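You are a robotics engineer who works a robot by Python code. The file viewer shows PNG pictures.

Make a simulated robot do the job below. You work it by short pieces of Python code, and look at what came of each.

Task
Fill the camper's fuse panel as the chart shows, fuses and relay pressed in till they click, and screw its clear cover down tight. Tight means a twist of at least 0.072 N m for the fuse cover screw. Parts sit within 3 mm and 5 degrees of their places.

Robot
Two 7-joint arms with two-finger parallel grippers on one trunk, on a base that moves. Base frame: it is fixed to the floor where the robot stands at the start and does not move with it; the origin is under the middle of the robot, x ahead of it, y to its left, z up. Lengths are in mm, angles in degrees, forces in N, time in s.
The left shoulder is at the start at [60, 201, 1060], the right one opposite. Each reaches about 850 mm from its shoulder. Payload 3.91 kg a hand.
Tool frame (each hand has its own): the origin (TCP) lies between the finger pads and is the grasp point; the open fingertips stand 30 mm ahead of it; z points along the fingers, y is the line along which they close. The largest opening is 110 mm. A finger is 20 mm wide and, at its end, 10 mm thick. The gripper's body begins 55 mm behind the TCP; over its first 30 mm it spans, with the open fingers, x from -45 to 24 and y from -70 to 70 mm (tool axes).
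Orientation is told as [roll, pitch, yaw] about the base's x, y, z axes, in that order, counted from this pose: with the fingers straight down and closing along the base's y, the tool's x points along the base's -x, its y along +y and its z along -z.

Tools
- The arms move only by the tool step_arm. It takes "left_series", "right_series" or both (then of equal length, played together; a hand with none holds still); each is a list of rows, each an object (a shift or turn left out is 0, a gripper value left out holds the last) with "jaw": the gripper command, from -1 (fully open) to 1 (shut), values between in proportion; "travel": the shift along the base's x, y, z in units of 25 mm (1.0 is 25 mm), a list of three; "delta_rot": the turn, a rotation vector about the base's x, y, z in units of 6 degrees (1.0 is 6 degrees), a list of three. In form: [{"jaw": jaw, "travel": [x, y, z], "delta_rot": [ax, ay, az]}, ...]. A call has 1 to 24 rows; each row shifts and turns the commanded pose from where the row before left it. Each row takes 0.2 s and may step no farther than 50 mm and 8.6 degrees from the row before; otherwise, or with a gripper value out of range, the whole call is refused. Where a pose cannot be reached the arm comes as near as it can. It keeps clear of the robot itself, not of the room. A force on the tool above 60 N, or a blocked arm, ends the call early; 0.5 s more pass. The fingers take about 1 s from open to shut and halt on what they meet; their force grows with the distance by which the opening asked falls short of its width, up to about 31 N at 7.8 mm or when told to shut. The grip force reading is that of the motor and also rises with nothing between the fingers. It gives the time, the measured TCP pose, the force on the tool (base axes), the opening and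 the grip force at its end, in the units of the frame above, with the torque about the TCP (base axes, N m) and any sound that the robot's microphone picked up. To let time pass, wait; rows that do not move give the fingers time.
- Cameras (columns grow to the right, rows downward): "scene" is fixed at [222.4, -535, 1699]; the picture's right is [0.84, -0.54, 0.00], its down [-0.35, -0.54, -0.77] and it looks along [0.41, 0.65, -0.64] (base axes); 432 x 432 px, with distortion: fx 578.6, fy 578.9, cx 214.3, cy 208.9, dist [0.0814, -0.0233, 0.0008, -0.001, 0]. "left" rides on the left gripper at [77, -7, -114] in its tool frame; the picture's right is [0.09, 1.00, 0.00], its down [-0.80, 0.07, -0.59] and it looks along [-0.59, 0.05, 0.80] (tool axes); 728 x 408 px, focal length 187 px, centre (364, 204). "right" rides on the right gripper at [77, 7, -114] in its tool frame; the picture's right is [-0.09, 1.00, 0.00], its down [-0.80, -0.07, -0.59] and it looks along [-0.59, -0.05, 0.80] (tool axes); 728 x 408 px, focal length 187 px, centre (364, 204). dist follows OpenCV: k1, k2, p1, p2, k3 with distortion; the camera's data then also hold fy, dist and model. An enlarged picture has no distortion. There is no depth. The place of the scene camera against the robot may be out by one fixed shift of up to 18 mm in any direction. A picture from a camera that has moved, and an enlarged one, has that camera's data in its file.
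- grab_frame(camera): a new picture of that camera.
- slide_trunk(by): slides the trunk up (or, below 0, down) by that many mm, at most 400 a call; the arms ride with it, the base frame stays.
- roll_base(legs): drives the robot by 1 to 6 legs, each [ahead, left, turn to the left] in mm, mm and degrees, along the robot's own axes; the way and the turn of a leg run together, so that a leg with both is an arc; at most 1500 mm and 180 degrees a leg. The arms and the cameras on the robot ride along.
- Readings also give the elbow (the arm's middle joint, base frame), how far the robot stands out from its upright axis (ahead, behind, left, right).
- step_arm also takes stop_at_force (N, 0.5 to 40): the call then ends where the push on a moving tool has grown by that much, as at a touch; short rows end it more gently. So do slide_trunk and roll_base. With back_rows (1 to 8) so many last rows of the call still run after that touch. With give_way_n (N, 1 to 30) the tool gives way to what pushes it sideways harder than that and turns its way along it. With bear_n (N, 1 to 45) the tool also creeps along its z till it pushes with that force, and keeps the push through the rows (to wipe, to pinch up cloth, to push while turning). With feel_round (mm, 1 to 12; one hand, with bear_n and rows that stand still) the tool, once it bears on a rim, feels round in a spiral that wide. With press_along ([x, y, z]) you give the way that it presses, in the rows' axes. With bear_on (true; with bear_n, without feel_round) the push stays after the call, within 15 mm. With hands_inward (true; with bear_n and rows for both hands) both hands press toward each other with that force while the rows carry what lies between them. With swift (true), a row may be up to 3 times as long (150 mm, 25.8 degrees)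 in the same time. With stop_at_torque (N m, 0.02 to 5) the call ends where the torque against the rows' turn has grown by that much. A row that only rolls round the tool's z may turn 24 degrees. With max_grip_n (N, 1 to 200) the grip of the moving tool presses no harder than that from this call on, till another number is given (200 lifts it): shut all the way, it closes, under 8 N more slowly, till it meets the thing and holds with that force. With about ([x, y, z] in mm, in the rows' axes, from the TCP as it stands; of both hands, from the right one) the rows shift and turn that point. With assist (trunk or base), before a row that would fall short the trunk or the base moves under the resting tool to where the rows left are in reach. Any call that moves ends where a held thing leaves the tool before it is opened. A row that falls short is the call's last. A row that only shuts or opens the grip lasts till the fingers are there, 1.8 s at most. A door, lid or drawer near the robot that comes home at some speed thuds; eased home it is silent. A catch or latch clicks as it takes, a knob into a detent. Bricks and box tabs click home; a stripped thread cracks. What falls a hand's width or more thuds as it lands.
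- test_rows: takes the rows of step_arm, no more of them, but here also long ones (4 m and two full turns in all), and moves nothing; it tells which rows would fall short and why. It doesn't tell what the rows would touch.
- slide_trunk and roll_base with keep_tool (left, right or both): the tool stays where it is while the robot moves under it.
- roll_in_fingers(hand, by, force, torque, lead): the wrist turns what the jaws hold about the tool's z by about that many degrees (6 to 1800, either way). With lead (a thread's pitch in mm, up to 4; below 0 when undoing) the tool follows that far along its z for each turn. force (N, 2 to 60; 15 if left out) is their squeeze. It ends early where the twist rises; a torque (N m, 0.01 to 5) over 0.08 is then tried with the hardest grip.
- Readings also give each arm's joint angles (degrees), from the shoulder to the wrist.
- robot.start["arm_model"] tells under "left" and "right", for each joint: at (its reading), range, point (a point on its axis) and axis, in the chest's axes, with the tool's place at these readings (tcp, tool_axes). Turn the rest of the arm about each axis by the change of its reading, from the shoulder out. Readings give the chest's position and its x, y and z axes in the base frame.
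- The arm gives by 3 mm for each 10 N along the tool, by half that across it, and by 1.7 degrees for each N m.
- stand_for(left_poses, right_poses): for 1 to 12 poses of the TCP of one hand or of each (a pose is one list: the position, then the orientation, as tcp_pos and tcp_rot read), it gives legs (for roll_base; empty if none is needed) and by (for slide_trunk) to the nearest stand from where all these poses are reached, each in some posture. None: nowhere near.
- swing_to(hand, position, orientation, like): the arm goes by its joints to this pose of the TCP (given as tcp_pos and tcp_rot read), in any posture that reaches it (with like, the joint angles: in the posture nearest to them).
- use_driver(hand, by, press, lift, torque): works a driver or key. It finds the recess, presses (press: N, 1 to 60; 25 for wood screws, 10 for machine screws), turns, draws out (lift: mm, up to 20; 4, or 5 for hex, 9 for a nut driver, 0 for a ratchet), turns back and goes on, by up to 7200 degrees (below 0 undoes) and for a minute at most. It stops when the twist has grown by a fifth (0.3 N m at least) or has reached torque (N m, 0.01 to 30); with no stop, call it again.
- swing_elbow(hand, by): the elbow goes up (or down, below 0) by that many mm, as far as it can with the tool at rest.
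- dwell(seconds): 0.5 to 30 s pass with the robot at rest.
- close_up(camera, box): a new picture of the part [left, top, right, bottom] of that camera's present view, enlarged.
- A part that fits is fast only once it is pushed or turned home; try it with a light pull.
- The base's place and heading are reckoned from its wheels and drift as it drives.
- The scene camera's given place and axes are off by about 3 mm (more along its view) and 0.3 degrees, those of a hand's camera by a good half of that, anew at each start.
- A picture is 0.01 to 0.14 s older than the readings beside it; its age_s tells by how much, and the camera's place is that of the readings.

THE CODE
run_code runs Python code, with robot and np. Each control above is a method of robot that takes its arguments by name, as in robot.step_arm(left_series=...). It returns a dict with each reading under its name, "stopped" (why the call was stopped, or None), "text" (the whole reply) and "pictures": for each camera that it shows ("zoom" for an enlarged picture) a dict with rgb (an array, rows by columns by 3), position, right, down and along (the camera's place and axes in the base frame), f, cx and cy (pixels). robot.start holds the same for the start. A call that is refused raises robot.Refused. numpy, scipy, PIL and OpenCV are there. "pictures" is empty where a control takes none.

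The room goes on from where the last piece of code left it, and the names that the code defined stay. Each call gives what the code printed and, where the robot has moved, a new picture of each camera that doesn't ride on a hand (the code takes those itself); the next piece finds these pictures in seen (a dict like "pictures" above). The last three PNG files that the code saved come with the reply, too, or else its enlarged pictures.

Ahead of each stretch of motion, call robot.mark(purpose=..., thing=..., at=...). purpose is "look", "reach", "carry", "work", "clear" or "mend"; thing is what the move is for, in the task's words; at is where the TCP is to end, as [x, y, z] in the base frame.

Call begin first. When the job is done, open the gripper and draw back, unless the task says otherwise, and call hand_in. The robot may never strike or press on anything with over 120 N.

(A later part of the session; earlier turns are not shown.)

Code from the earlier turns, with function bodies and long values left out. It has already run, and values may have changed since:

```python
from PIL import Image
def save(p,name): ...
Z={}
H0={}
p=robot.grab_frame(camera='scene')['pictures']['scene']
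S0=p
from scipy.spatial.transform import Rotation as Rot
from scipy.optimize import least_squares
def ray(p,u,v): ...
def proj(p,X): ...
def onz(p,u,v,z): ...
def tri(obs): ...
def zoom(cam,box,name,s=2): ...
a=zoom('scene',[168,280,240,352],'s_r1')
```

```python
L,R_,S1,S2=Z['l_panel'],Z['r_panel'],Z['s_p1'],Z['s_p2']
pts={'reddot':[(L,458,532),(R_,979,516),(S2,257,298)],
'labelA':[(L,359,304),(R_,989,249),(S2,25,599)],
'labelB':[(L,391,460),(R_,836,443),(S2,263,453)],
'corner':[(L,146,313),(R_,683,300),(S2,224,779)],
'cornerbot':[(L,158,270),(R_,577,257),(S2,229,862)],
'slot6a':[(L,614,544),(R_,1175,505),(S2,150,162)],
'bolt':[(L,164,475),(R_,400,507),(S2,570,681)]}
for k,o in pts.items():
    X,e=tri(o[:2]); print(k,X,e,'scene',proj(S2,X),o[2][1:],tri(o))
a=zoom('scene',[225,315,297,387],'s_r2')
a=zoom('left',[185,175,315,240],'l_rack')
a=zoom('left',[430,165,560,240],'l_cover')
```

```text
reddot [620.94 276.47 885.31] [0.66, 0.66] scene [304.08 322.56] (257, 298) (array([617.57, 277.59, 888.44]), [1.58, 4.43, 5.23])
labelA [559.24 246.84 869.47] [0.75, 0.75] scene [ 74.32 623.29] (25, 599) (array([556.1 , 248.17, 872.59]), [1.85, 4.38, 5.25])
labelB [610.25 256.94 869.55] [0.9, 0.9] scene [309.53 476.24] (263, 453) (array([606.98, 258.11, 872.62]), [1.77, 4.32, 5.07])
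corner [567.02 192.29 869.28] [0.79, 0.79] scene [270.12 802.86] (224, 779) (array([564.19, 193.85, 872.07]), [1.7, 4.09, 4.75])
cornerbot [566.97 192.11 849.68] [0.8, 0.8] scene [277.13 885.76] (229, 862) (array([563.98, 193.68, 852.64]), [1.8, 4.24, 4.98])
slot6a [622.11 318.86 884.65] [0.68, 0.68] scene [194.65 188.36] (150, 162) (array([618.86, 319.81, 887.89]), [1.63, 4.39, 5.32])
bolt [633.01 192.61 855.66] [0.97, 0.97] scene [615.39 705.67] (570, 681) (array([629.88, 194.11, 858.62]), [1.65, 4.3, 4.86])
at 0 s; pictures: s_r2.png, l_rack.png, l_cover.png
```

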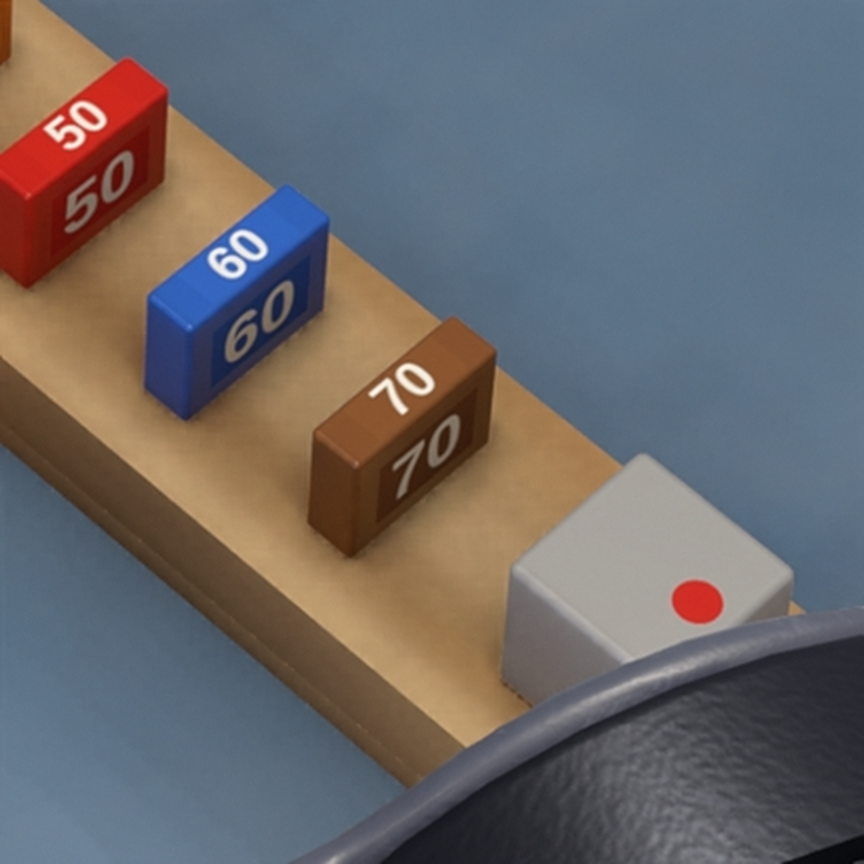

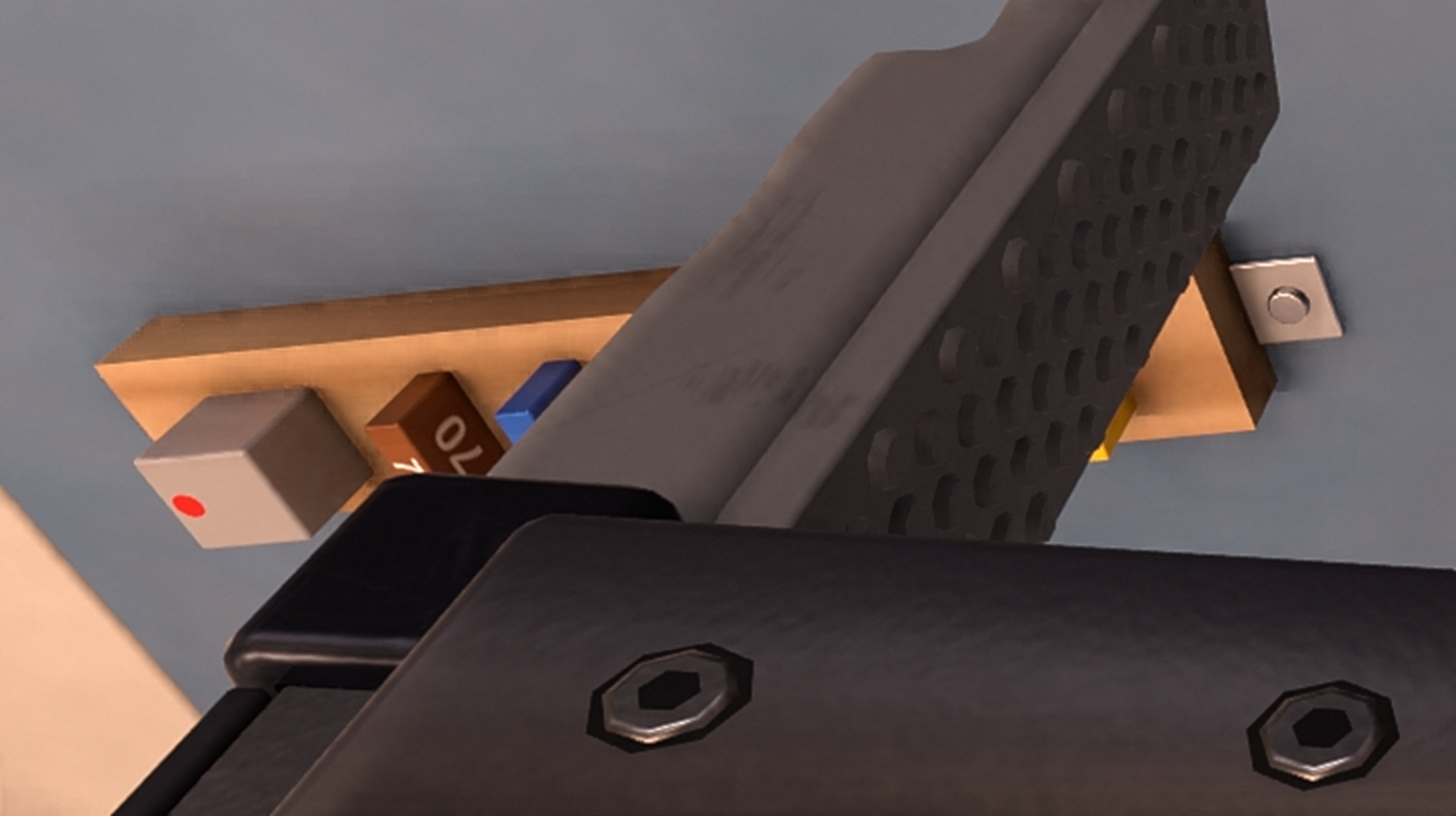

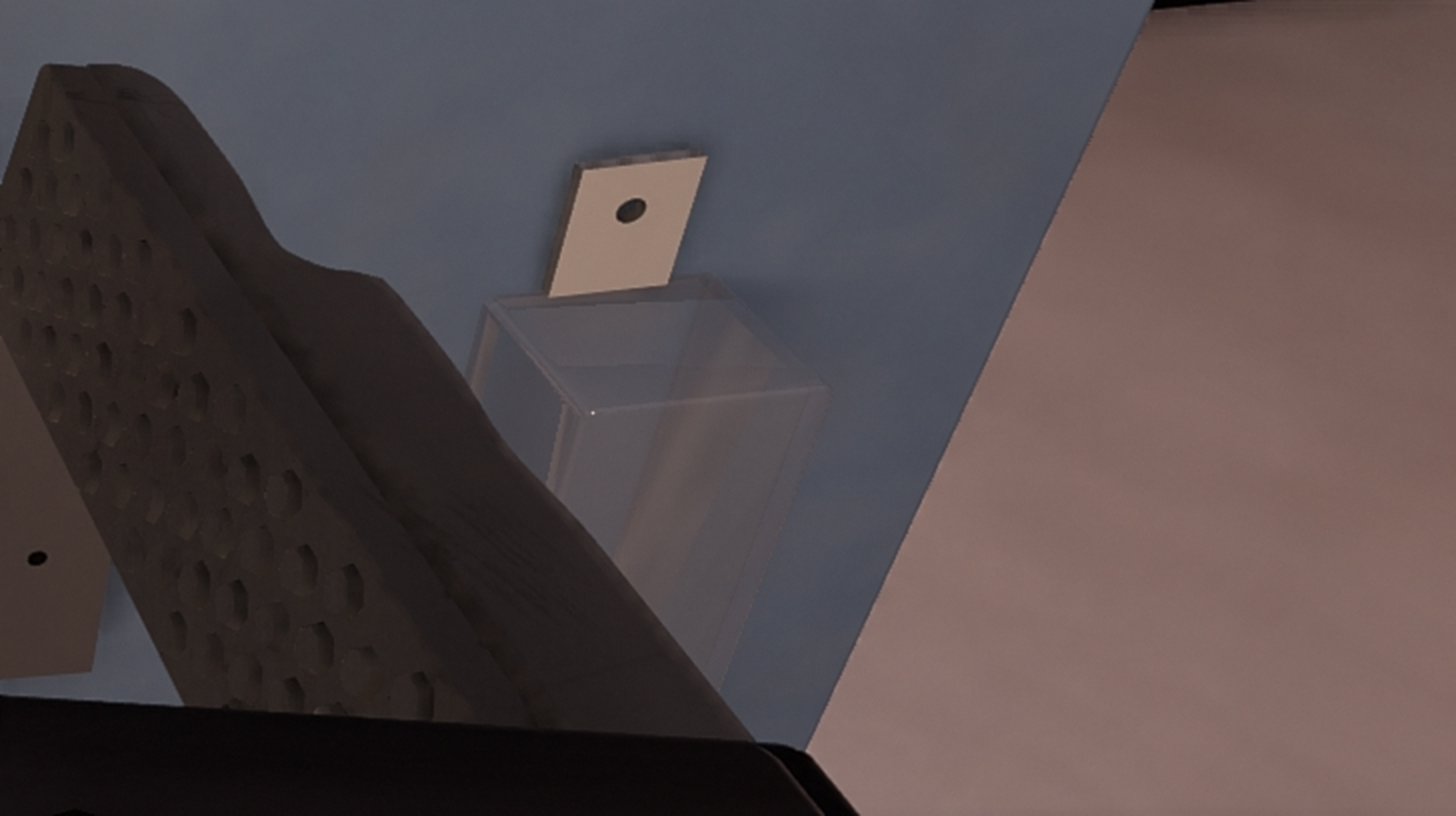

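```python
for n in ('cover','driver','screws'):
    p=Z[n]
    if 'cam' not in p:
        q=dict(p); s=2; q['rgb']=np.array(Image.fromarray(p['rgb']).resize((864,864),Image.LANCZOS))
        q['f']=p['f']*s; q['cx']=(p['cx']+.5)*s-.5; q['cy']=(p['cy']+.5)*s-.5; q['cam']='scene'; Z[n]=q
OBS=[]
def add(pic,**kw):
    for k,(u,v) in kw.items(): OBS.append((pic,k,u,v))
add('l_panel',reddot=(458,532),labelA=(359,304),labelB=(391,460),corner=(146,313),cornerbot=(158,270),s6a=(614,544),bolt=(164,475),holeA=(1264,473),
    s5a=(710,536),s4a=(807,528),s3a=(904,520),s2a=(1002,511),s1a=(1101,503),s1b=(1097,551),s2b=(1000,559),s3b=(904,566),labelC=(1138,395))
add('r_panel',reddot=(979,516),labelA=(989,249),labelB=(836,443),corner=(683,300),cornerbot=(577,257),s6a=(1175,505),bolt=(400,507),holeB=(568,582),
    s6b=(1120,564),s5a=(1322,480),s5b=(1264,538),s4b=(1410,512),corner2=(390,722),corner2bot=(310,672))
add('s_p2',reddot=(257,298),labelA=(25,599),labelB=(263,453),corner=(224,779),cornerbot=(229,862),s6a=(150,162),bolt=(570,681),holeB=(542,469),s6b=(224,119),corner2=(801,406),corner2bot=(801,489))
add('s_p1',holeA=(132,191),s1a=(235,255),s1b=(309,216),s2a=(320,318),s2b=(393,278),s3a=(406,381),s3b=(480,341),s4a=(493,447),s4b=(568,405),s5a=(583,514),s5b=(658,471),labelC=(106,347))
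add('r_rack',f20a=(1213,268),f20b=(1168,277),f20c=(1109,389),f20d=(1153,381),f70a=(332,447),f70b=(290,455),rackA=(1279,139),rackAbot=(1181,93),
    f60a=(499,412),f60b=(459,420),f60c=(428,520),f60d=(469,513),f50a=(669,377),f50b=(626,385),f50c=(591,489),f50d=(633,482),
    f40a=(845,342),f40b=(803,351),f40c=(760,457),f40d=(802,449),f30a=(1027,305),f30b=(982,314),f30c=(932,422),f30d=(976,415),
    scA=(808,695),scB=(644,724),blkA=(869,609),blkB=(553,668),blkC=(527,747))
add('s_r1',f20a=(226,213),f20b=(264,245),f20c=(403,145),f20d=(365,117),rackA=(67,252),rackAbot=(73,338),rackB=(307,85),
    f30a=(370,331),f30b=(408,364),f30c=(548,261),f30d=(508,232),f40a=(518,453),f40b=(557,486),f40c=(698,381),f40d=(658,350),f50a=(672,579),f50b=(713,613),f50c=(853,505),f50d=(812,473))
add('s_r2',f60a=(148,294),f60b=(189,330),f60c=(330,219),f60d=(288,185),f70a=(313,430),f70b=(356,466),f70c=(497,351),f70d=(453,317),rdot=(697,602),ra=(510,567),rd=(643,452),rc=(795,572))
add('l_rack',rdot=(189,506),ra=(245,451),rb=(135,461),rc=(204,549),rd=(311,539),f70a=(399,423),f70b=(366,426),rackB=(1256,429),f60b=(495,415),f60a=(529,411))
add('screws',scA=(325,231),scB=(511,364),blkA=(166,273),blkB=(526,539),blkC=(668,429))
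add('cover',chA=(112,578),ctA=(55,579),ctB=(101,613),ctC=(194,567),ctD=(148,532),cvA=(201,469))
add('l_cover',chA=(631,210),ctA=(708,156),ctB=(582,169),ctC=(550,297),ctD=(668,285),cvA=(592,413))
CORR={c:np.zeros(6) for c in('scene','left','right')}
def cor(p,C=None):
    C=CORR if C is None else C
    c=C[p['cam']]; A=np.stack([p['right'],p['down'],p['along']],1)
    U,_,Vt=np.linalg.svd(A); A=U@Vt
    q=dict(p); q['position']=p['position']+A@c[:3]
    B=A@Rot.from_rotvec(np.radians(c[3:])).as_matrix()
    q['right'],q['down'],q['along']=B.T
    return q
def bundle(verbose=True):
    global P
    names=sorted({o[1] for o in OBS}); 
    names=[n for n in names if len({tuple(np.round(Z[o[0]]['position'],-1)) for o in OBS if o[1]==n})>1]
    X0=np.array([tri([(cor(Z[o[0]]),o[2],o[3]) for o in OBS if o[1]==n])[0] for n in names])
    ob=[o for o in OBS if o[1] in names]; pics=sorted({o[0] for o in ob})
    idx={pn:(np.array([names.index(o[1]) for o in ob if o[0]==pn]),np.array([o[2:] for o in ob if o[0]==pn],float)) for pn in pics}
    def res(x):
        C={c:x[6*i:6*i+6] for i,c in enumerate(('scene','left','right'))}
        X=x[18:].reshape(-1,3); r=[]
        for pn in pics:
            i,uv=idx[pn]; r.append(((proj(cor(Z[pn],C),X[i])-uv)/1.5).ravel())
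        r.append(C['scene']/np.array([10,10,10,.3,.3,.3]))
        for c in('left','right'): r.append(C[c]/np.array([1.5,1.5,2,.17,.17,.17]))
        for g in LEVEL:
            z=np.array([X[names.index(n),2] for n in g if n in names]); r.append((z-z.mean())/.15)
        return np.concatenate(r)
    s=least_squares(res,np.concatenate([CORR[c] for c in('scene','left','right')]+[X0.ravel()]))
    for i,c in enumerate(('scene','left','right')): CORR[c]=s.x[6*i:6*i+6]
    P=dict(zip(names,s.x[18:].reshape(-1,3)))
    print('rms',np.sqrt(np.mean(s.fun**2)),CORR)
    if verbose:
        for n in names: print(n,P[n])
LEVEL=[['cornerbot','corner2bot','rackAbot'],['corner','corner2','holeA','holeB'],['s%d%s'%(i,a) for i in range(1,7) for a in 'ab'],['f%d%s'%(i,a) for i in range(20,80,10) for a in 'a'],['f%d%s'%(i,a) for i in range(20,80,10) for a in 'c']]
bundle()
```

```text
rms 0.3446038003769175 {'scene': array([ 6.12,  3.63,  7.88, -0.01, -0.01,  0.01]), 'left': array([ 0.19, -0.43,  0.2 ,  0.02,  0.06,  0.21]), 'right': array([-0.14,  0.43, -0.59, -0.05,  0.11, -0.02])}
blkA [686.45 105.78 864.88]
blkB [699.15  35.37 866.52]
blkC [727.75  40.75 867.26]
bolt [631.9  193.62 856.84]
chA [488.53 613.93 854.37]
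corner [566.18 193.31 870.32]
corner2 [693.24 218.22 870.3 ]
corner2bot [692.92 217.83 850.94]
cornerbot [565.95 193.13 850.91]
ctA [473.31 626.21 852.87]
ctB [478.49 596.62 854.99]
ctC [513.96 605.54 854.31]
ctD [508.35 633.41 853.78]
cvA [520.51 597.56 895.68]
f20a [567.77  85.58 891.6 ]
f20b [568.52  76.04 893.04]
f20c [596.79  81.99 892.83]
f20d [595.11  89.86 892.78]
f30a [573.98  54.07 891.6 ]
f30b [574.94  45.08 892.49]
f30c [602.89  50.48 892.81]
f30d [601.08  58.35 892.93]
f40a [580.22  22.55 891.59]
f40b [581.19  13.83 892.55]
f40c [609.15  19.05 892.83]
f40d [607.56  27.06 892.76]
f50a [586.45  -8.88 891.58]
f50b [588.1  -16.73 891.27]
f50c [615.3  -12.48 892.81]
f50d [613.69  -4.5  892.88]
f60a [592.69 -40.32 891.64]
f60b [593.96 -48.39 891.95]
f60c [621.34 -44.   892.81]
f60d [619.86 -35.9  892.81]
f70a [598.97 -71.68 891.62]
f70b [600.52 -79.71 891.56]
holeA [594.54 495.58 870.28]
holeB [647.55 228.63 870.29]
labelA [558.1  247.7  870.76]
labelB [608.9  257.54 870.93]
labelC [570.36 453.99 870.44]
ra [ 606.55 -106.5   895.65]
rackA [551.76 107.9  871.11]
rackAbot [551.73 108.11 850.97]
rackB [601.16 118.28 870.28]
rc [ 638.26 -128.14  896.09]
rd [ 632.95 -101.48  895.97]
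rdot [ 623.79 -125.19  896.86]
reddot [619.5  276.97 886.81]
s1a [595.35 446.73 886.46]
s1b [612.22 449.98 886.47]
s2a [600.46 421.07 886.45]
s2b [617.21 424.41 886.48]
s3a [605.66 395.7  886.47]
s3b [622.3  398.88 886.46]
s4a [610.54 370.22 886.47]
s4b [627.43 373.64 886.47]
s5a [615.7  344.67 886.47]
s5b [632.49 348.13 886.47]
s6a [620.79 319.16 886.44]
s6b [637.58 322.43 886.47]
scA [704.47  92.11 875.44]
scB [711.84  56.88 875.21]
at 0 s; pictures: none, as the robot has not moved
```

```python
d=P['holeA']-P['holeB']; TH=np.degrees(np.arctan2(-d[0],d[1])); print('yaw',TH,np.linalg.norm(d))
d=P['f20a']-P['f70a']; print('rack yaw',np.degrees(np.arctan2(-d[0],d[1])),np.linalg.norm(d))
RT=Rot.from_euler('z',TH,degrees=True).as_matrix()
tf=lambda X: RT.T@np.asarray(X)
for n in P: print(n,tf(P[n]),end='; ')
print()
def up(p,s,cam):
    q=dict(p); q['f']=p['f']*s; q['cx']=(p['cx']+.5)*s-.5; q['cy']=(p['cy']+.5)*s-.5; q['cam']=cam
    if 'fy' in q: q['fy']*=s
    return q
l0=cor(up(H0['left'],2,'left')); r0=cor(up(H0['right'],2,'right')); s0=cor(up(S0,3,'scene'))
print('table edge',tf(onz(l0,1107,244,851)),tf(onz(l0,292,335,851)),'far',tf(onz(s0,480,310,851)))
print('legs',tf(onz(l0,850,187,0)),tf(onz(l0,570,223,0)),tf(onz(l0,522,198,0)),tf(onz(r0,1128,110,0)),tf(onz(r0,795,217,0)))
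for z in (100,200,300): print('base front',z,onz(l0,600,100,z),onz(r0,900,65,z))
print('base tri',tri([(l0,516,61),(r0,838,23)]),tri([(l0,651,86),(r0,990,22)]))
print('white corner',tri([(l0,226,263),(r0,808,274)]),tf(tri([(l0,226,263),(r0,808,274)])[0]))
c=cor(Z['cover'])
for n,uv,z in [('h1',(112,578),854),('h2',(752,261),854),('b1',(222,588),851),('b2',(748,325),851),('b3',(130,522),851)]: print(n,tf(onz(c,*uv,z)))
for z in (895,898,901,904): print(z,[tf(onz(c,*uv,z)) for uv in [(201,471),(106,405),(642,150),(738,207)]])
c=cor(Z['driver'])
print('driver',tri([(c,690,530),(r0,1308,526)]),tri([(c,430,415),(r0,1378,514)]))
print(tf(onz(c,103,270,856)),tf(onz(c,385,398,862)),tf(onz(c,730,550,868)))
print('chart',tf(onz(s0,690,605,851)),tf(onz(s0,1178,917,851)),tf(tri([(s0,828,212),(r0,1452,785)])[0]))
def toolR(rpy): return Rot.from_euler('xyz',rpy,degrees=True).as_matrix()@np.diag([-1,1,-1])
Rl=toolR(robot.start['left_tcp_rot']); tl=np.array(robot.start['left_tcp_pos'])
def ontool(p,u,v,Rt,t,ax,val):
    o,d=ray(p,u,v); o=Rt.T@(o-t); d=Rt.T@d; return o+d*(val-o[ax])/d[ax]
for uv in [(45,65),(90,65),(130,67),(180,97),(280,245),(330,268),(383,278),(500,440),(580,520),(755,740)]: print(uv,ontool(cor(Z['l_cover']),*uv,Rl,tl,0,10))
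a=zoom('scene',[0,85,72,205],'s_fing')
a=zoom('right',[215,160,345,240],'r_fing')
a=zoom('right',[630,230,728,290],'r_drv')
```

```text
yaw 11.23113213013381 272.1606833059839
rack yaw 11.221473992231912 160.32267657793923
blkA [693.9  -29.94 864.88]; blkB [ 692.65 -101.48  866.52]; blkC [ 721.75 -101.77  867.26]; bolt [657.51  66.84 856.84]; chA [598.75 507.02 854.37]; corner [592.98  79.33 870.32]; corner2 [722.46  79.02 870.3 ]; corner2bot [722.07  78.7  850.94]; cornerbot [592.73  79.2  850.91]; ctA [586.21 522.03 852.87]; ctB [585.53 492.   854.99]; ctC [622.06 493.84 854.31]; ctD [621.99 522.27 853.78]; cvA [626.93 484.74 895.68]; f20a [573.56 -26.65 891.6 ]; f20b [572.44 -36.15 893.04]; f20c [601.34 -35.81 892.83]; f20d [601.21 -27.76 892.78]; f30a [573.52 -58.76 891.6 ]; f30b [572.71 -67.77 892.49]; f30c [601.17 -67.9  892.81]; f30d [600.94 -59.84 892.93]; f40a [573.5  -90.89 891.59]; f40b [572.75 -99.63 892.55]; f40c [601.2  -99.96 892.83]; f40d [601.2  -91.79 892.76]; f50a [ 573.49 -122.93  891.58]; f50b [ 573.58 -130.95  891.27]; f50c [ 601.09 -132.08  892.81]; f50d [ 601.07 -123.94  892.88]; f60a [ 573.49 -154.98  891.64]; f60b [ 573.16 -163.15  891.95]; f60c [ 600.87 -164.17  892.81]; f60d [ 601.   -155.94  892.81]; f70a [ 573.54 -186.97  891.62]; f70b [ 573.49 -195.14  891.56]; holeA [679.68 370.29 870.28]; holeB [679.68  98.13 870.29]; labelA [595.65 134.25 870.76]; labelB [647.4  134.02 870.93]; labelC [647.86 334.21 870.44]; ra [ 574.19 -222.6   895.65]; rackA [562.21  -1.63 871.11]; rackAbot [562.22  -1.42 850.97]; rackB [612.69  -1.07 870.28]; rc [ 601.07 -250.    896.09]; rd [ 601.06 -222.81  895.97]; rdot [ 587.46 -244.29  896.86]; reddot [661.58 151.01 886.81]; s1a [670.95 322.22 886.46]; s1b [688.14 322.13 886.47]; s2a [670.97 296.05 886.45]; s2b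 [688.05 296.07 886.48]; s3a [671.13 270.16 886.47]; s3b [688.07 270.04 886.46]; s4a [670.95 244.22 886.47]; s4b [688.19 244.28 886.47]; s5a [671.04 218.15 886.47]; s5b [688.19 218.28 886.47]; s6a [671.06 192.14 886.44]; s6b [688.16 192.07 886.47]; scA [708.92 -46.86 875.44]; scB [709.29 -82.85 875.21]; 
table edge [456.63 610.47 851.  ] [ 457.46 -339.32  851.  ] far [1034.28  608.8   851.  ]
legs [485.45 562.57   0.  ] [ 488.34 -293.17    0.  ] [ 406.8  -411.31    0.  ] [480.61 550.52   0.  ] [ 486.74 -303.77    0.  ]
base front 100 [232.13 -39.15 100.  ] [235.2    7.45 100.  ]
base front 200 [235.17 -12.64 200.  ] [242.92 -27.31 200.  ]
base front 300 [238.21  13.87 300.  ] [250.64 -62.07 300.  ]
base tri (array([ 183.65, -165.24,  242.81]), [5.43, 5.43]) (array([203.13, 108.56, 247.95]), [1.36, 1.36])
white corner (array([ 445.09, -307.66,  816.81]), [1.43, 1.43]) [ 376.64 -388.46  816.81]
h1 [598.99 507.53 854.  ]
h2 [870.86 513.22 854.  ]
b1 [624.07 481.27 851.  ]
b2 [846.4  484.55 851.  ]
b3 [621.84 534.64 851.  ]
895 [array([627.27, 485.2 , 895.  ]), array([624.98, 539.6 , 895.  ]), array([850.95, 546.35, 895.  ]), array([852.27, 491.55, 895.  ])]
898 [array([625.37, 481.22, 898.  ]), array([623.08, 535.42, 898.  ]), array([848.2 , 542.14, 898.  ]), array([849.52, 487.55, 898.  ])]
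901 [array([623.46, 477.25, 901.  ]), array([621.18, 531.24, 901.  ]), array([845.45, 537.94, 901.  ]), array([846.76, 483.55, 901.  ])]
904 [array([621.55, 473.27, 904.  ]), array([619.28, 527.06, 904.  ]), array([842.7 , 533.73, 904.  ]), array([844.  , 479.55, 904.  ])]
driver (array([879.29, 458.05, 860.26]), [0.08, 0.08]) (array([849.53, 524.2 , 865.41]), [0.25, 0.25])
[929.38 461.87 856.  ] [935.7  365.36 862.  ] [944.91 258.2  868.  ]
chart [861.26 149.59 851.  ] [ 862.57 -282.76  851.  ] [ 996.96  152.37 1129.99]
(45, 65) [10.   58.79 32.54]
(90, 65) [10.   62.68 33.21]
(130, 67) [10.   66.04 33.43]
(180, 97) [10.   68.45 28.67]
(280, 245) [10.   67.67  6.42]
(330, 268) [10.   70.14  3.76]
(383, 278) [10.   73.53  2.94]
(500, 440) [ 10.    72.74 -15.58]
(580, 520) [ 10.    73.82 -23.19]
(755, 740) [ 10.    73.78 -40.96]
at 0 s; pictures: s_fing.png, r_fing.png, r_drv.png
```

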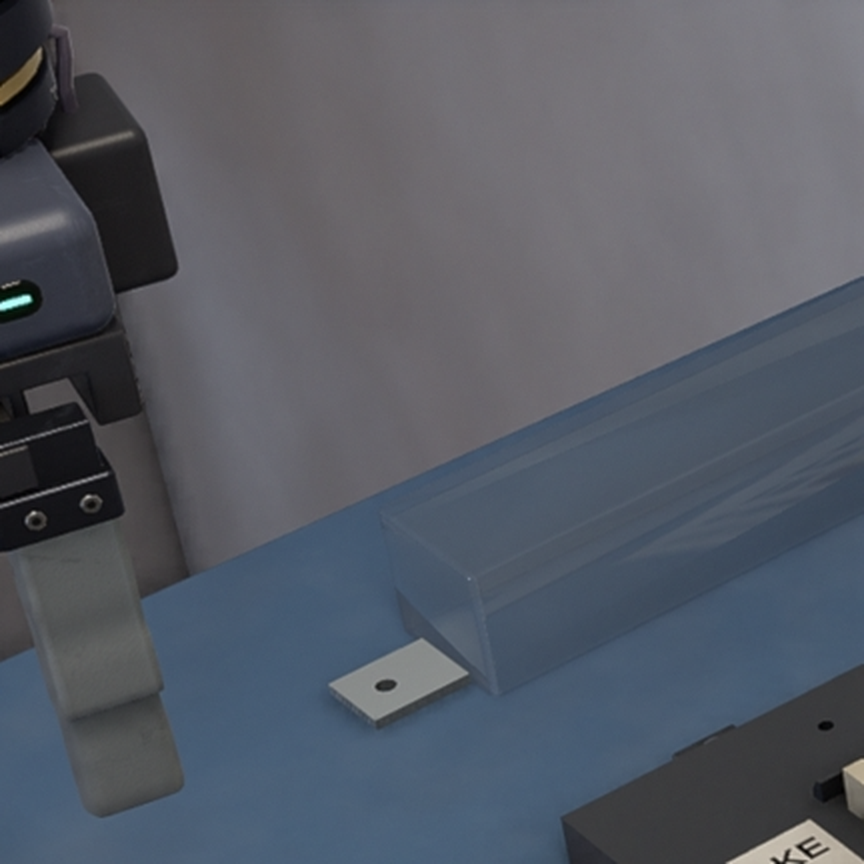

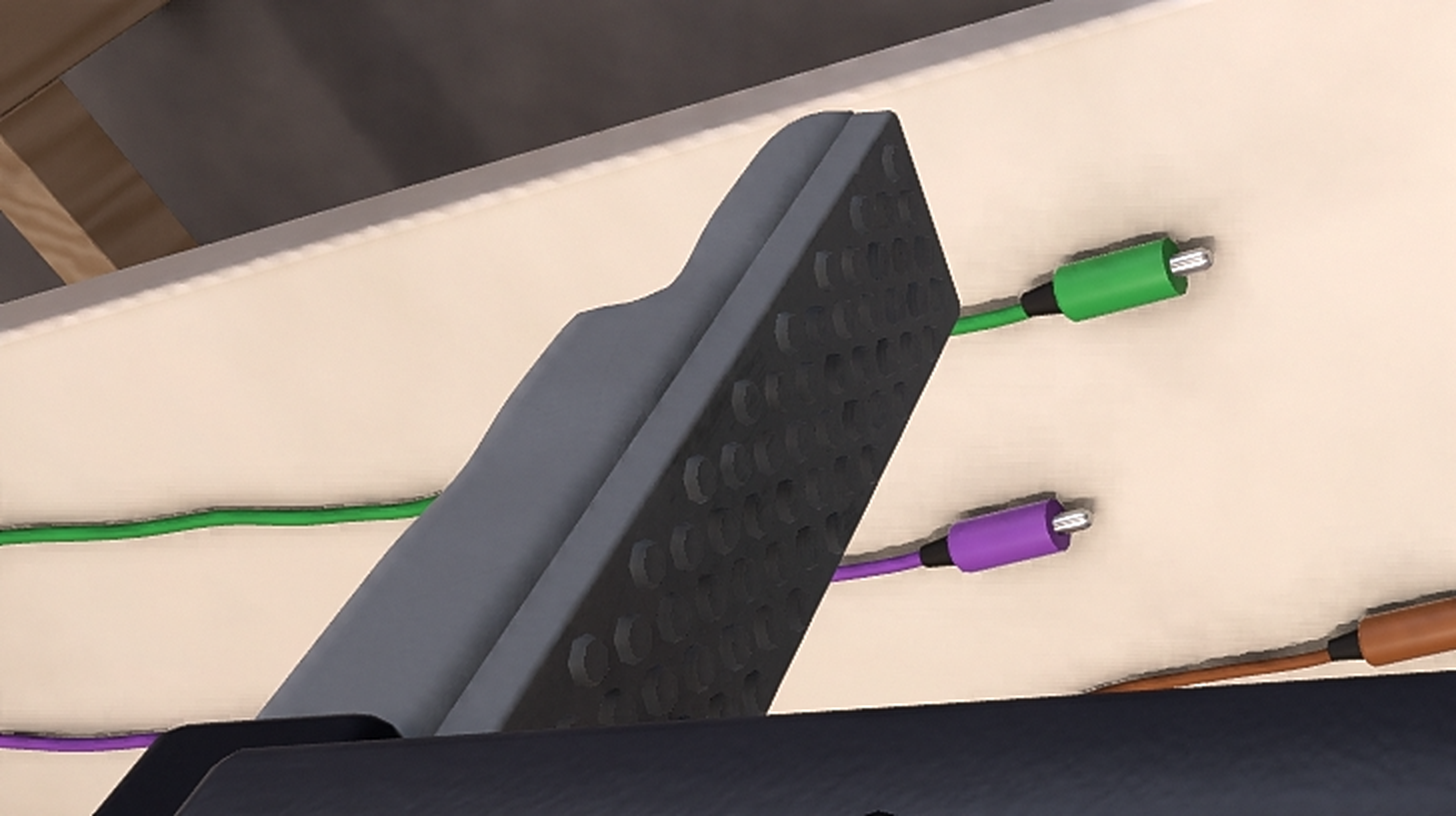

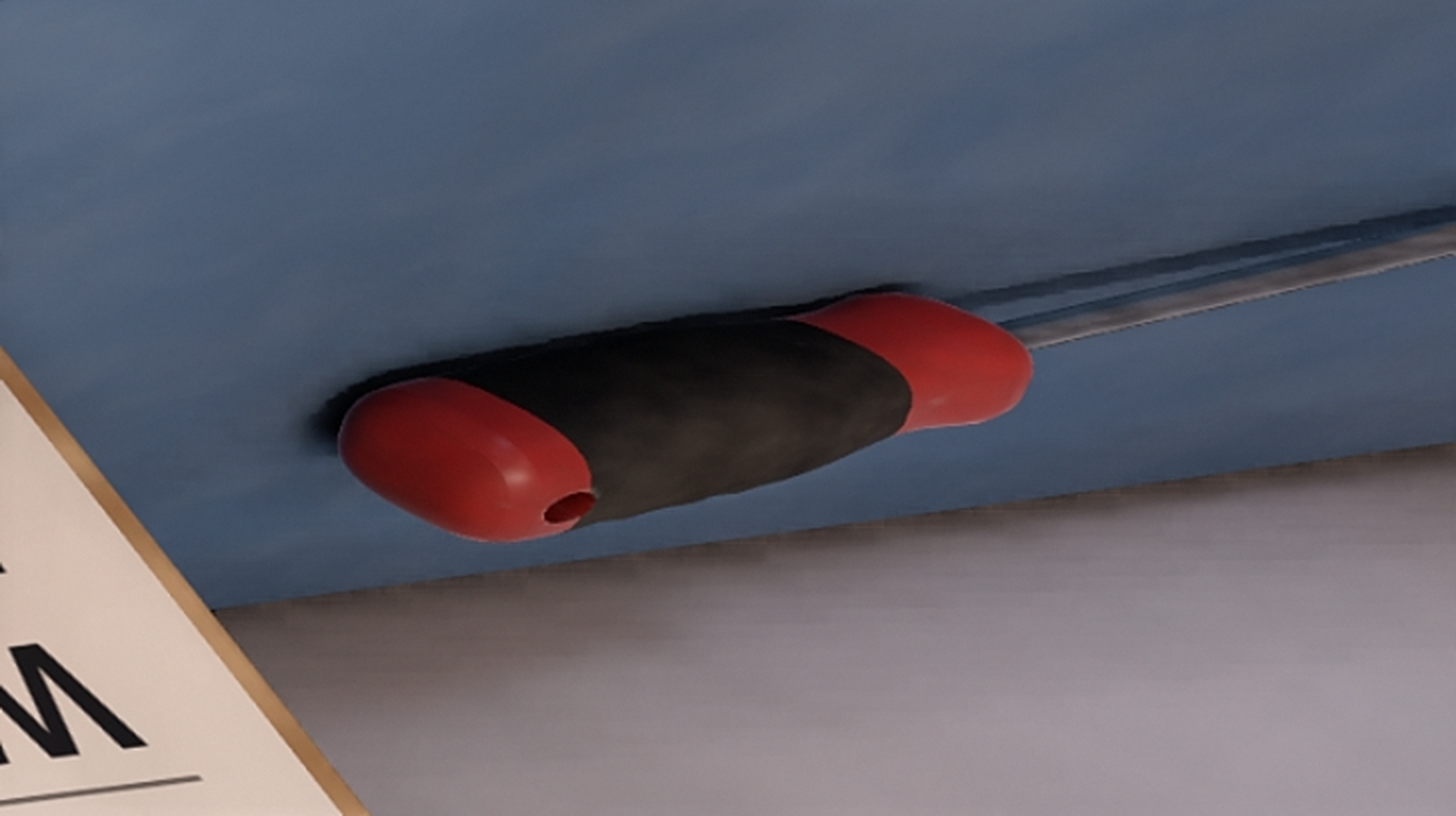

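```python
AM=robot.start['arm_model']
def fk(h,q,full=False):
    m=AM[h]; R=np.eye(3); t=np.zeros(3); pts=[]
    for i in range(7):
        a=np.array(m['axis'][i]); a=a/np.linalg.norm(a); p=np.array(m['point'][i])
        pts.append(R@p+t)
        Ri=Rot.from_rotvec(a*np.radians(q[i]-m['at'][i])).as_matrix()
        t=R@(p-Ri@p)+t; R=R@Ri
    out=(R@np.array(m['tcp'])+t,R@np.array(m['tool_axes']).T)
    return out+(np.array(pts),) if full else out
def ik(h,p,R,q0):
    lo,hi=np.array(AM[h]['range']).T
    def f(q):
        a,B=fk(h,q); return np.concatenate([a-p,200*Rot.from_matrix(B@R.T).as_rotvec(),0.01*(q-q0)])
    s=least_squares(f,np.clip(q0,lo+1,hi-1),bounds=(lo,hi)); return s.x,np.linalg.norm(s.fun[:6])
ch=np.array([251,150,1059.2])
q=np.array(AM['right']['at'])
for n,p,r in [('f20',(587,-31,910),(0,0,0)),('relay',(587,-236,910),(0,0,0)),('relay90',(587,-236,910),(0,0,90)),('s1',(680,322,925),(0,0,0)),('s1_90',(680,322,925),(0,0,90)),('rs',(680,151,925),(0,0,0)),('rs-90',(680,151,925),(0,0,-90)),('hA',(680,370,905),(0,0,90)),('hA drv',(680,370,1060),(0,0,0)),('hB drv',(680,98,1060),(0,0,0)),('ho',(700,200,1150),(0,0,0))]:
    q,e=ik('right',np.array(p)-ch,toolR(r),q); print(n,q,round(e,1),fk('right',q,True)[2][3]+ch)
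q=np.array(AM['left']['at'])
for n,p,r in [('cov',(735,510,900),(0,0,0)),('covput',(680,234,920),(0,0,-90)),('drv',(937,335,884),(0,0,-90)),('ho',(700,218,1100),(0,-90,-90)),('ho2',(700,218,1100),(0,90,-90)),('drv',(937,335,884),(0,0,90)),('ho',(700,218,1100),(0,90,90))]:
    q,e=ik('left',np.array(p)-ch,toolR(r),q); print(n,q,round(e,1),toolR(r)[:,2],toolR(r)[:,0],fk('left',q,True)[2][3]+ch)
bf=lambda X: RT@np.asarray(X,float)
print(robot.stand_for(left_poses=[list(bf((937,335,884)))+[0,0,TH-90],list(bf((735,510,900)))+[0,0,TH]],right_poses=[list(bf((680,370,1060)))+[0,0,TH],list(bf((587,-236,910)))+[0,0,TH]]))
```

```text
f20 [-11.91  21.44  -4.73 128.49 -31.08  37.08  33.6 ] 0.0 [ 430.36 -135.15 1363.99]
relay [ 19.14  15.33 -11.52 117.55 -22.82  39.49 -13.28] 0.0 [ 393.89 -190.5  1355.85]
relay90 [ 31.82  15.09   3.06 117.54 -28.53  41.06 -98.25] 0.0 [ 384.26 -206.7  1350.32]
s1 [-51.98  63.61 -11.92  70.71  -3.73  60.72  47.49] 0.0 [ 496.11  121.33 1282.61]
s1_90 [-41.35  63.22   7.14  70.7  -22.84  63.1  -31.15] 0.0 [ 536.14   83.81 1271.18]
rs [-45.53  46.3  -21.69  97.82  -2.62  47.99  30.73] 0.0 [ 480.73   32.51 1338.87]
rs-90 [-60.2   53.61 -44.04  97.81  21.4   50.38 101.81] 0.0 [ 444.75  101.83 1328.99]
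hA [-50.68  71.38  -5.27  60.02  -9.05  64.15 -36.61] 0.0 [ 512.62  144.55 1246.06]
hA drv [-59.33  64.37 -20.89  46.55   5.41  85.98  46.33] 0.0 [ 465.05  144.86 1286.9 ]
hB drv [-50.32  30.28 -28.9   92.74  -4.45  68.61  25.72] 0.0 [ 418.27  -28.13 1378.84]
ho [-54.42  40.9  -25.54  64.43  -0.29  88.83  32.97] 0.0 [ 438.26   30.22 1361.39]
cov [ 19.06  34.61   2.36  90.99 -26.59  51.44  -0.96] 0.0 [ 0.  0. -1.] [-1.  0.  0.] [ 491.    505.94 1299.48]
covput [ -1.94  39.54  23.55 105.51 -42.55  54.3  -37.84] 0.0 [ 0.  0. -1.] [-0.  1.  0.] [ 524.59  434.2  1307.06]
drv [  3.12  74.76  22.51  29.86 -42.32  81.11 -78.09] 0.0 [ 0.  0. -1.] [-0.  1.  0.] [ 635.35  398.75 1137.18]
ho [ 57.9   75.77  89.65 104.45 -10.77  45.74 -75.11] 0.0 [ 0. -1. -0.] [ 0.  0. -1.] [ 484.03  640.73 1042.49]
ho2 [-58.3   67.95 -31.64  74.3  -55.23 115.   -52.99] 0.0 [-0.  1. -0.] [0. 0. 1.] [ 474.21  144.88 1270.32]
drv [ -15.38   82.08  -65.96   29.79 -134.7   -81.7   -99.43] 0.0 [ 0.  0. -1.] [-0. -1.  0.] [ 632.49  284.23 1134.1 ]
ho [ -24.85   39.84  -44.64  104.4   -93.92 -102.55 -140.38] 0.0 [-0. -1. -0.] [ 0. -0.  1.] [ 505.94  355.26 1334.72]
{'stopped': None, 'text': 'legs: [[375.0, 300.0, 0.0], [0.0, 0.0, 15.0]]\nby: -200.0', 'legs': [[375.0, 300.0, 0.0], [0.0, 0.0, 15.0]], 'by': -200.0, 'pictures': {}}
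at 0 s; pictures: scene
```

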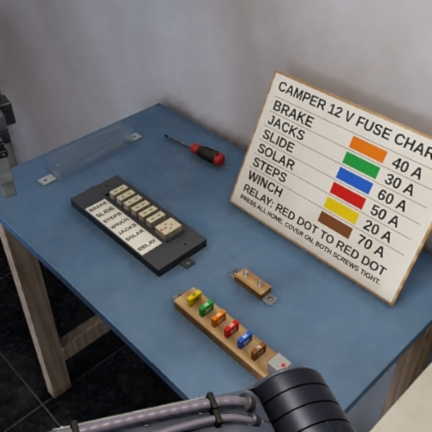

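```python
robot.mark(purpose='reach',thing='fuses',at=[float(x) for x in bf((654,-207,1099))])
r=robot.roll_base(legs=[[224,217,float(TH)]]); print(r['text']); LAST=r
def full(cam,name):
    p=robot.grab_frame(camera=cam)['pictures'][cam]; q=up(p,2,cam)
    h,w=p['rgb'].shape[:2]
    q['rgb']=np.array(Image.fromarray(p['rgb']).resize((2*w,2*h),Image.LANCZOS)); Z[name]=q; save(q,name+'.png'); return q
full('left','l1');full('right','r1');
```

```text
t: 2.4
left_tcp_pos: [485.4, 580.2, 1163.4]
left_tcp_rot: [0.0, 0.3, 11.5]
left_wrist_force: [-0.4, 0.0, -0.1]
left_moment: [0.01, 0.02, 0.02]
left_grip_width: 110.0
left_grasp_force: 0.1
left_joint angles: [2.8, -4.1, 8.5, 97.6, -19.4, 88.7, 6.5]
left_elbow: [172.5, 550.1, 1378.0]
right_tcp_pos: [669.3, -61.2, 1099.3]
right_tcp_rot: [-0.1, 0.3, 11.5]
right_wrist_force: [0.9, 0.3, 0.5]
right_moment: [-0.01, 0.0, -0.01]
right_grip_width: 110.1
right_grasp_force: 0.1
right_joint angles: [11.1, 6.9, -4.0, 90.9, -19.3, 77.6, -11.6]
right_elbow: [363.5, -56.9, 1373.5]
trunk travel left (down, up): [-504.0, 86.0]
robot x, y, heading: [201.3, 235.4, 11.6]
stands out: [445.0, 287.0, 380.0, 455.0]
chest position: [203.6, 237.0, 1058.3]
chest axes: [[0.9799, 0.1994, -0.0014], [-0.1994, 0.9799, 0.0], [0.0014, 0.0003, 1.0]]
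at 2 s; pictures: scene, l1.png, r1.png
```

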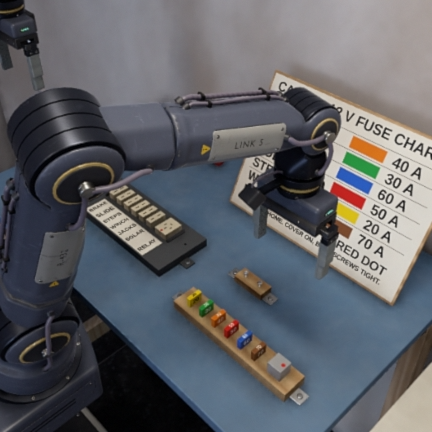

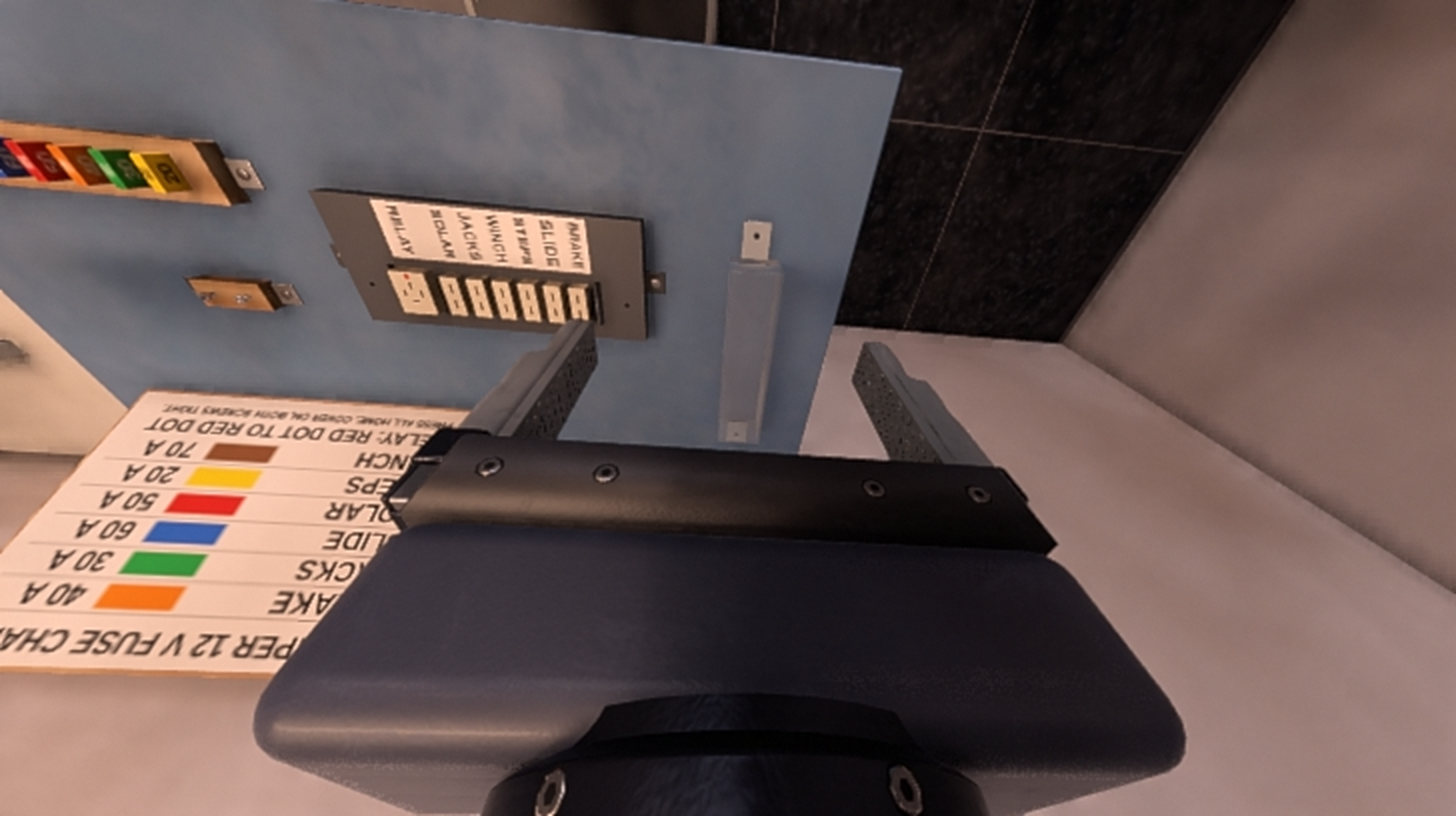

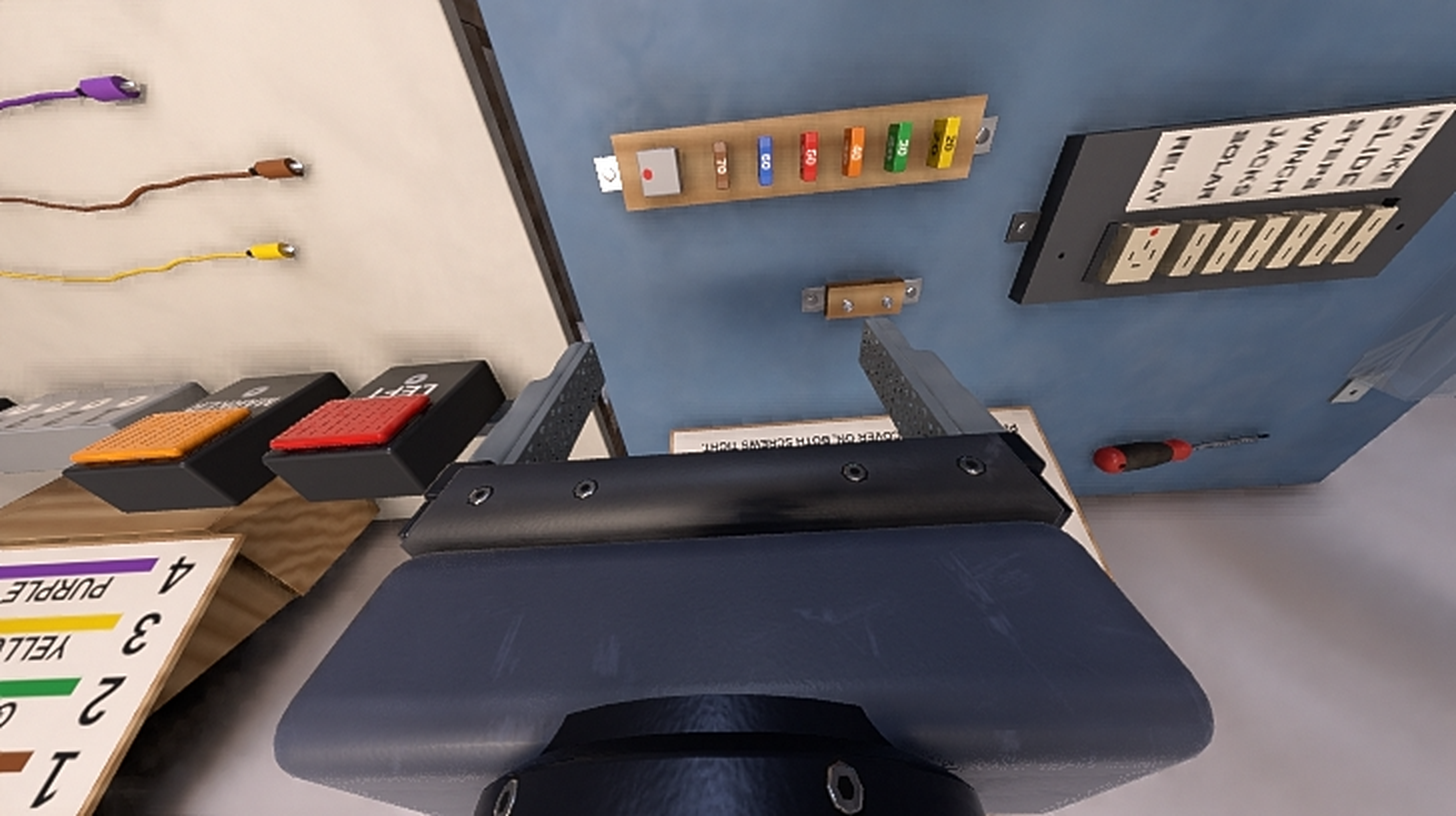

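```python
print(tf(LAST['right_tcp_pos']),tf(LAST['left_tcp_pos']),tf(LAST['chest position']))
zoom('right',[385,45,505,112],'r1_a'); zoom('right',[295,55,415,122],'r1_b'); zoom('right',[520,85,660,160],'r1_c');
```

```text
[ 644.56 -190.39 1099.3 ] [ 589.11  474.55 1163.4 ] [ 245.86  192.81 1058.3 ]
at 2 s; pictures: r1_a.png, r1_b.png, r1_c.png
```

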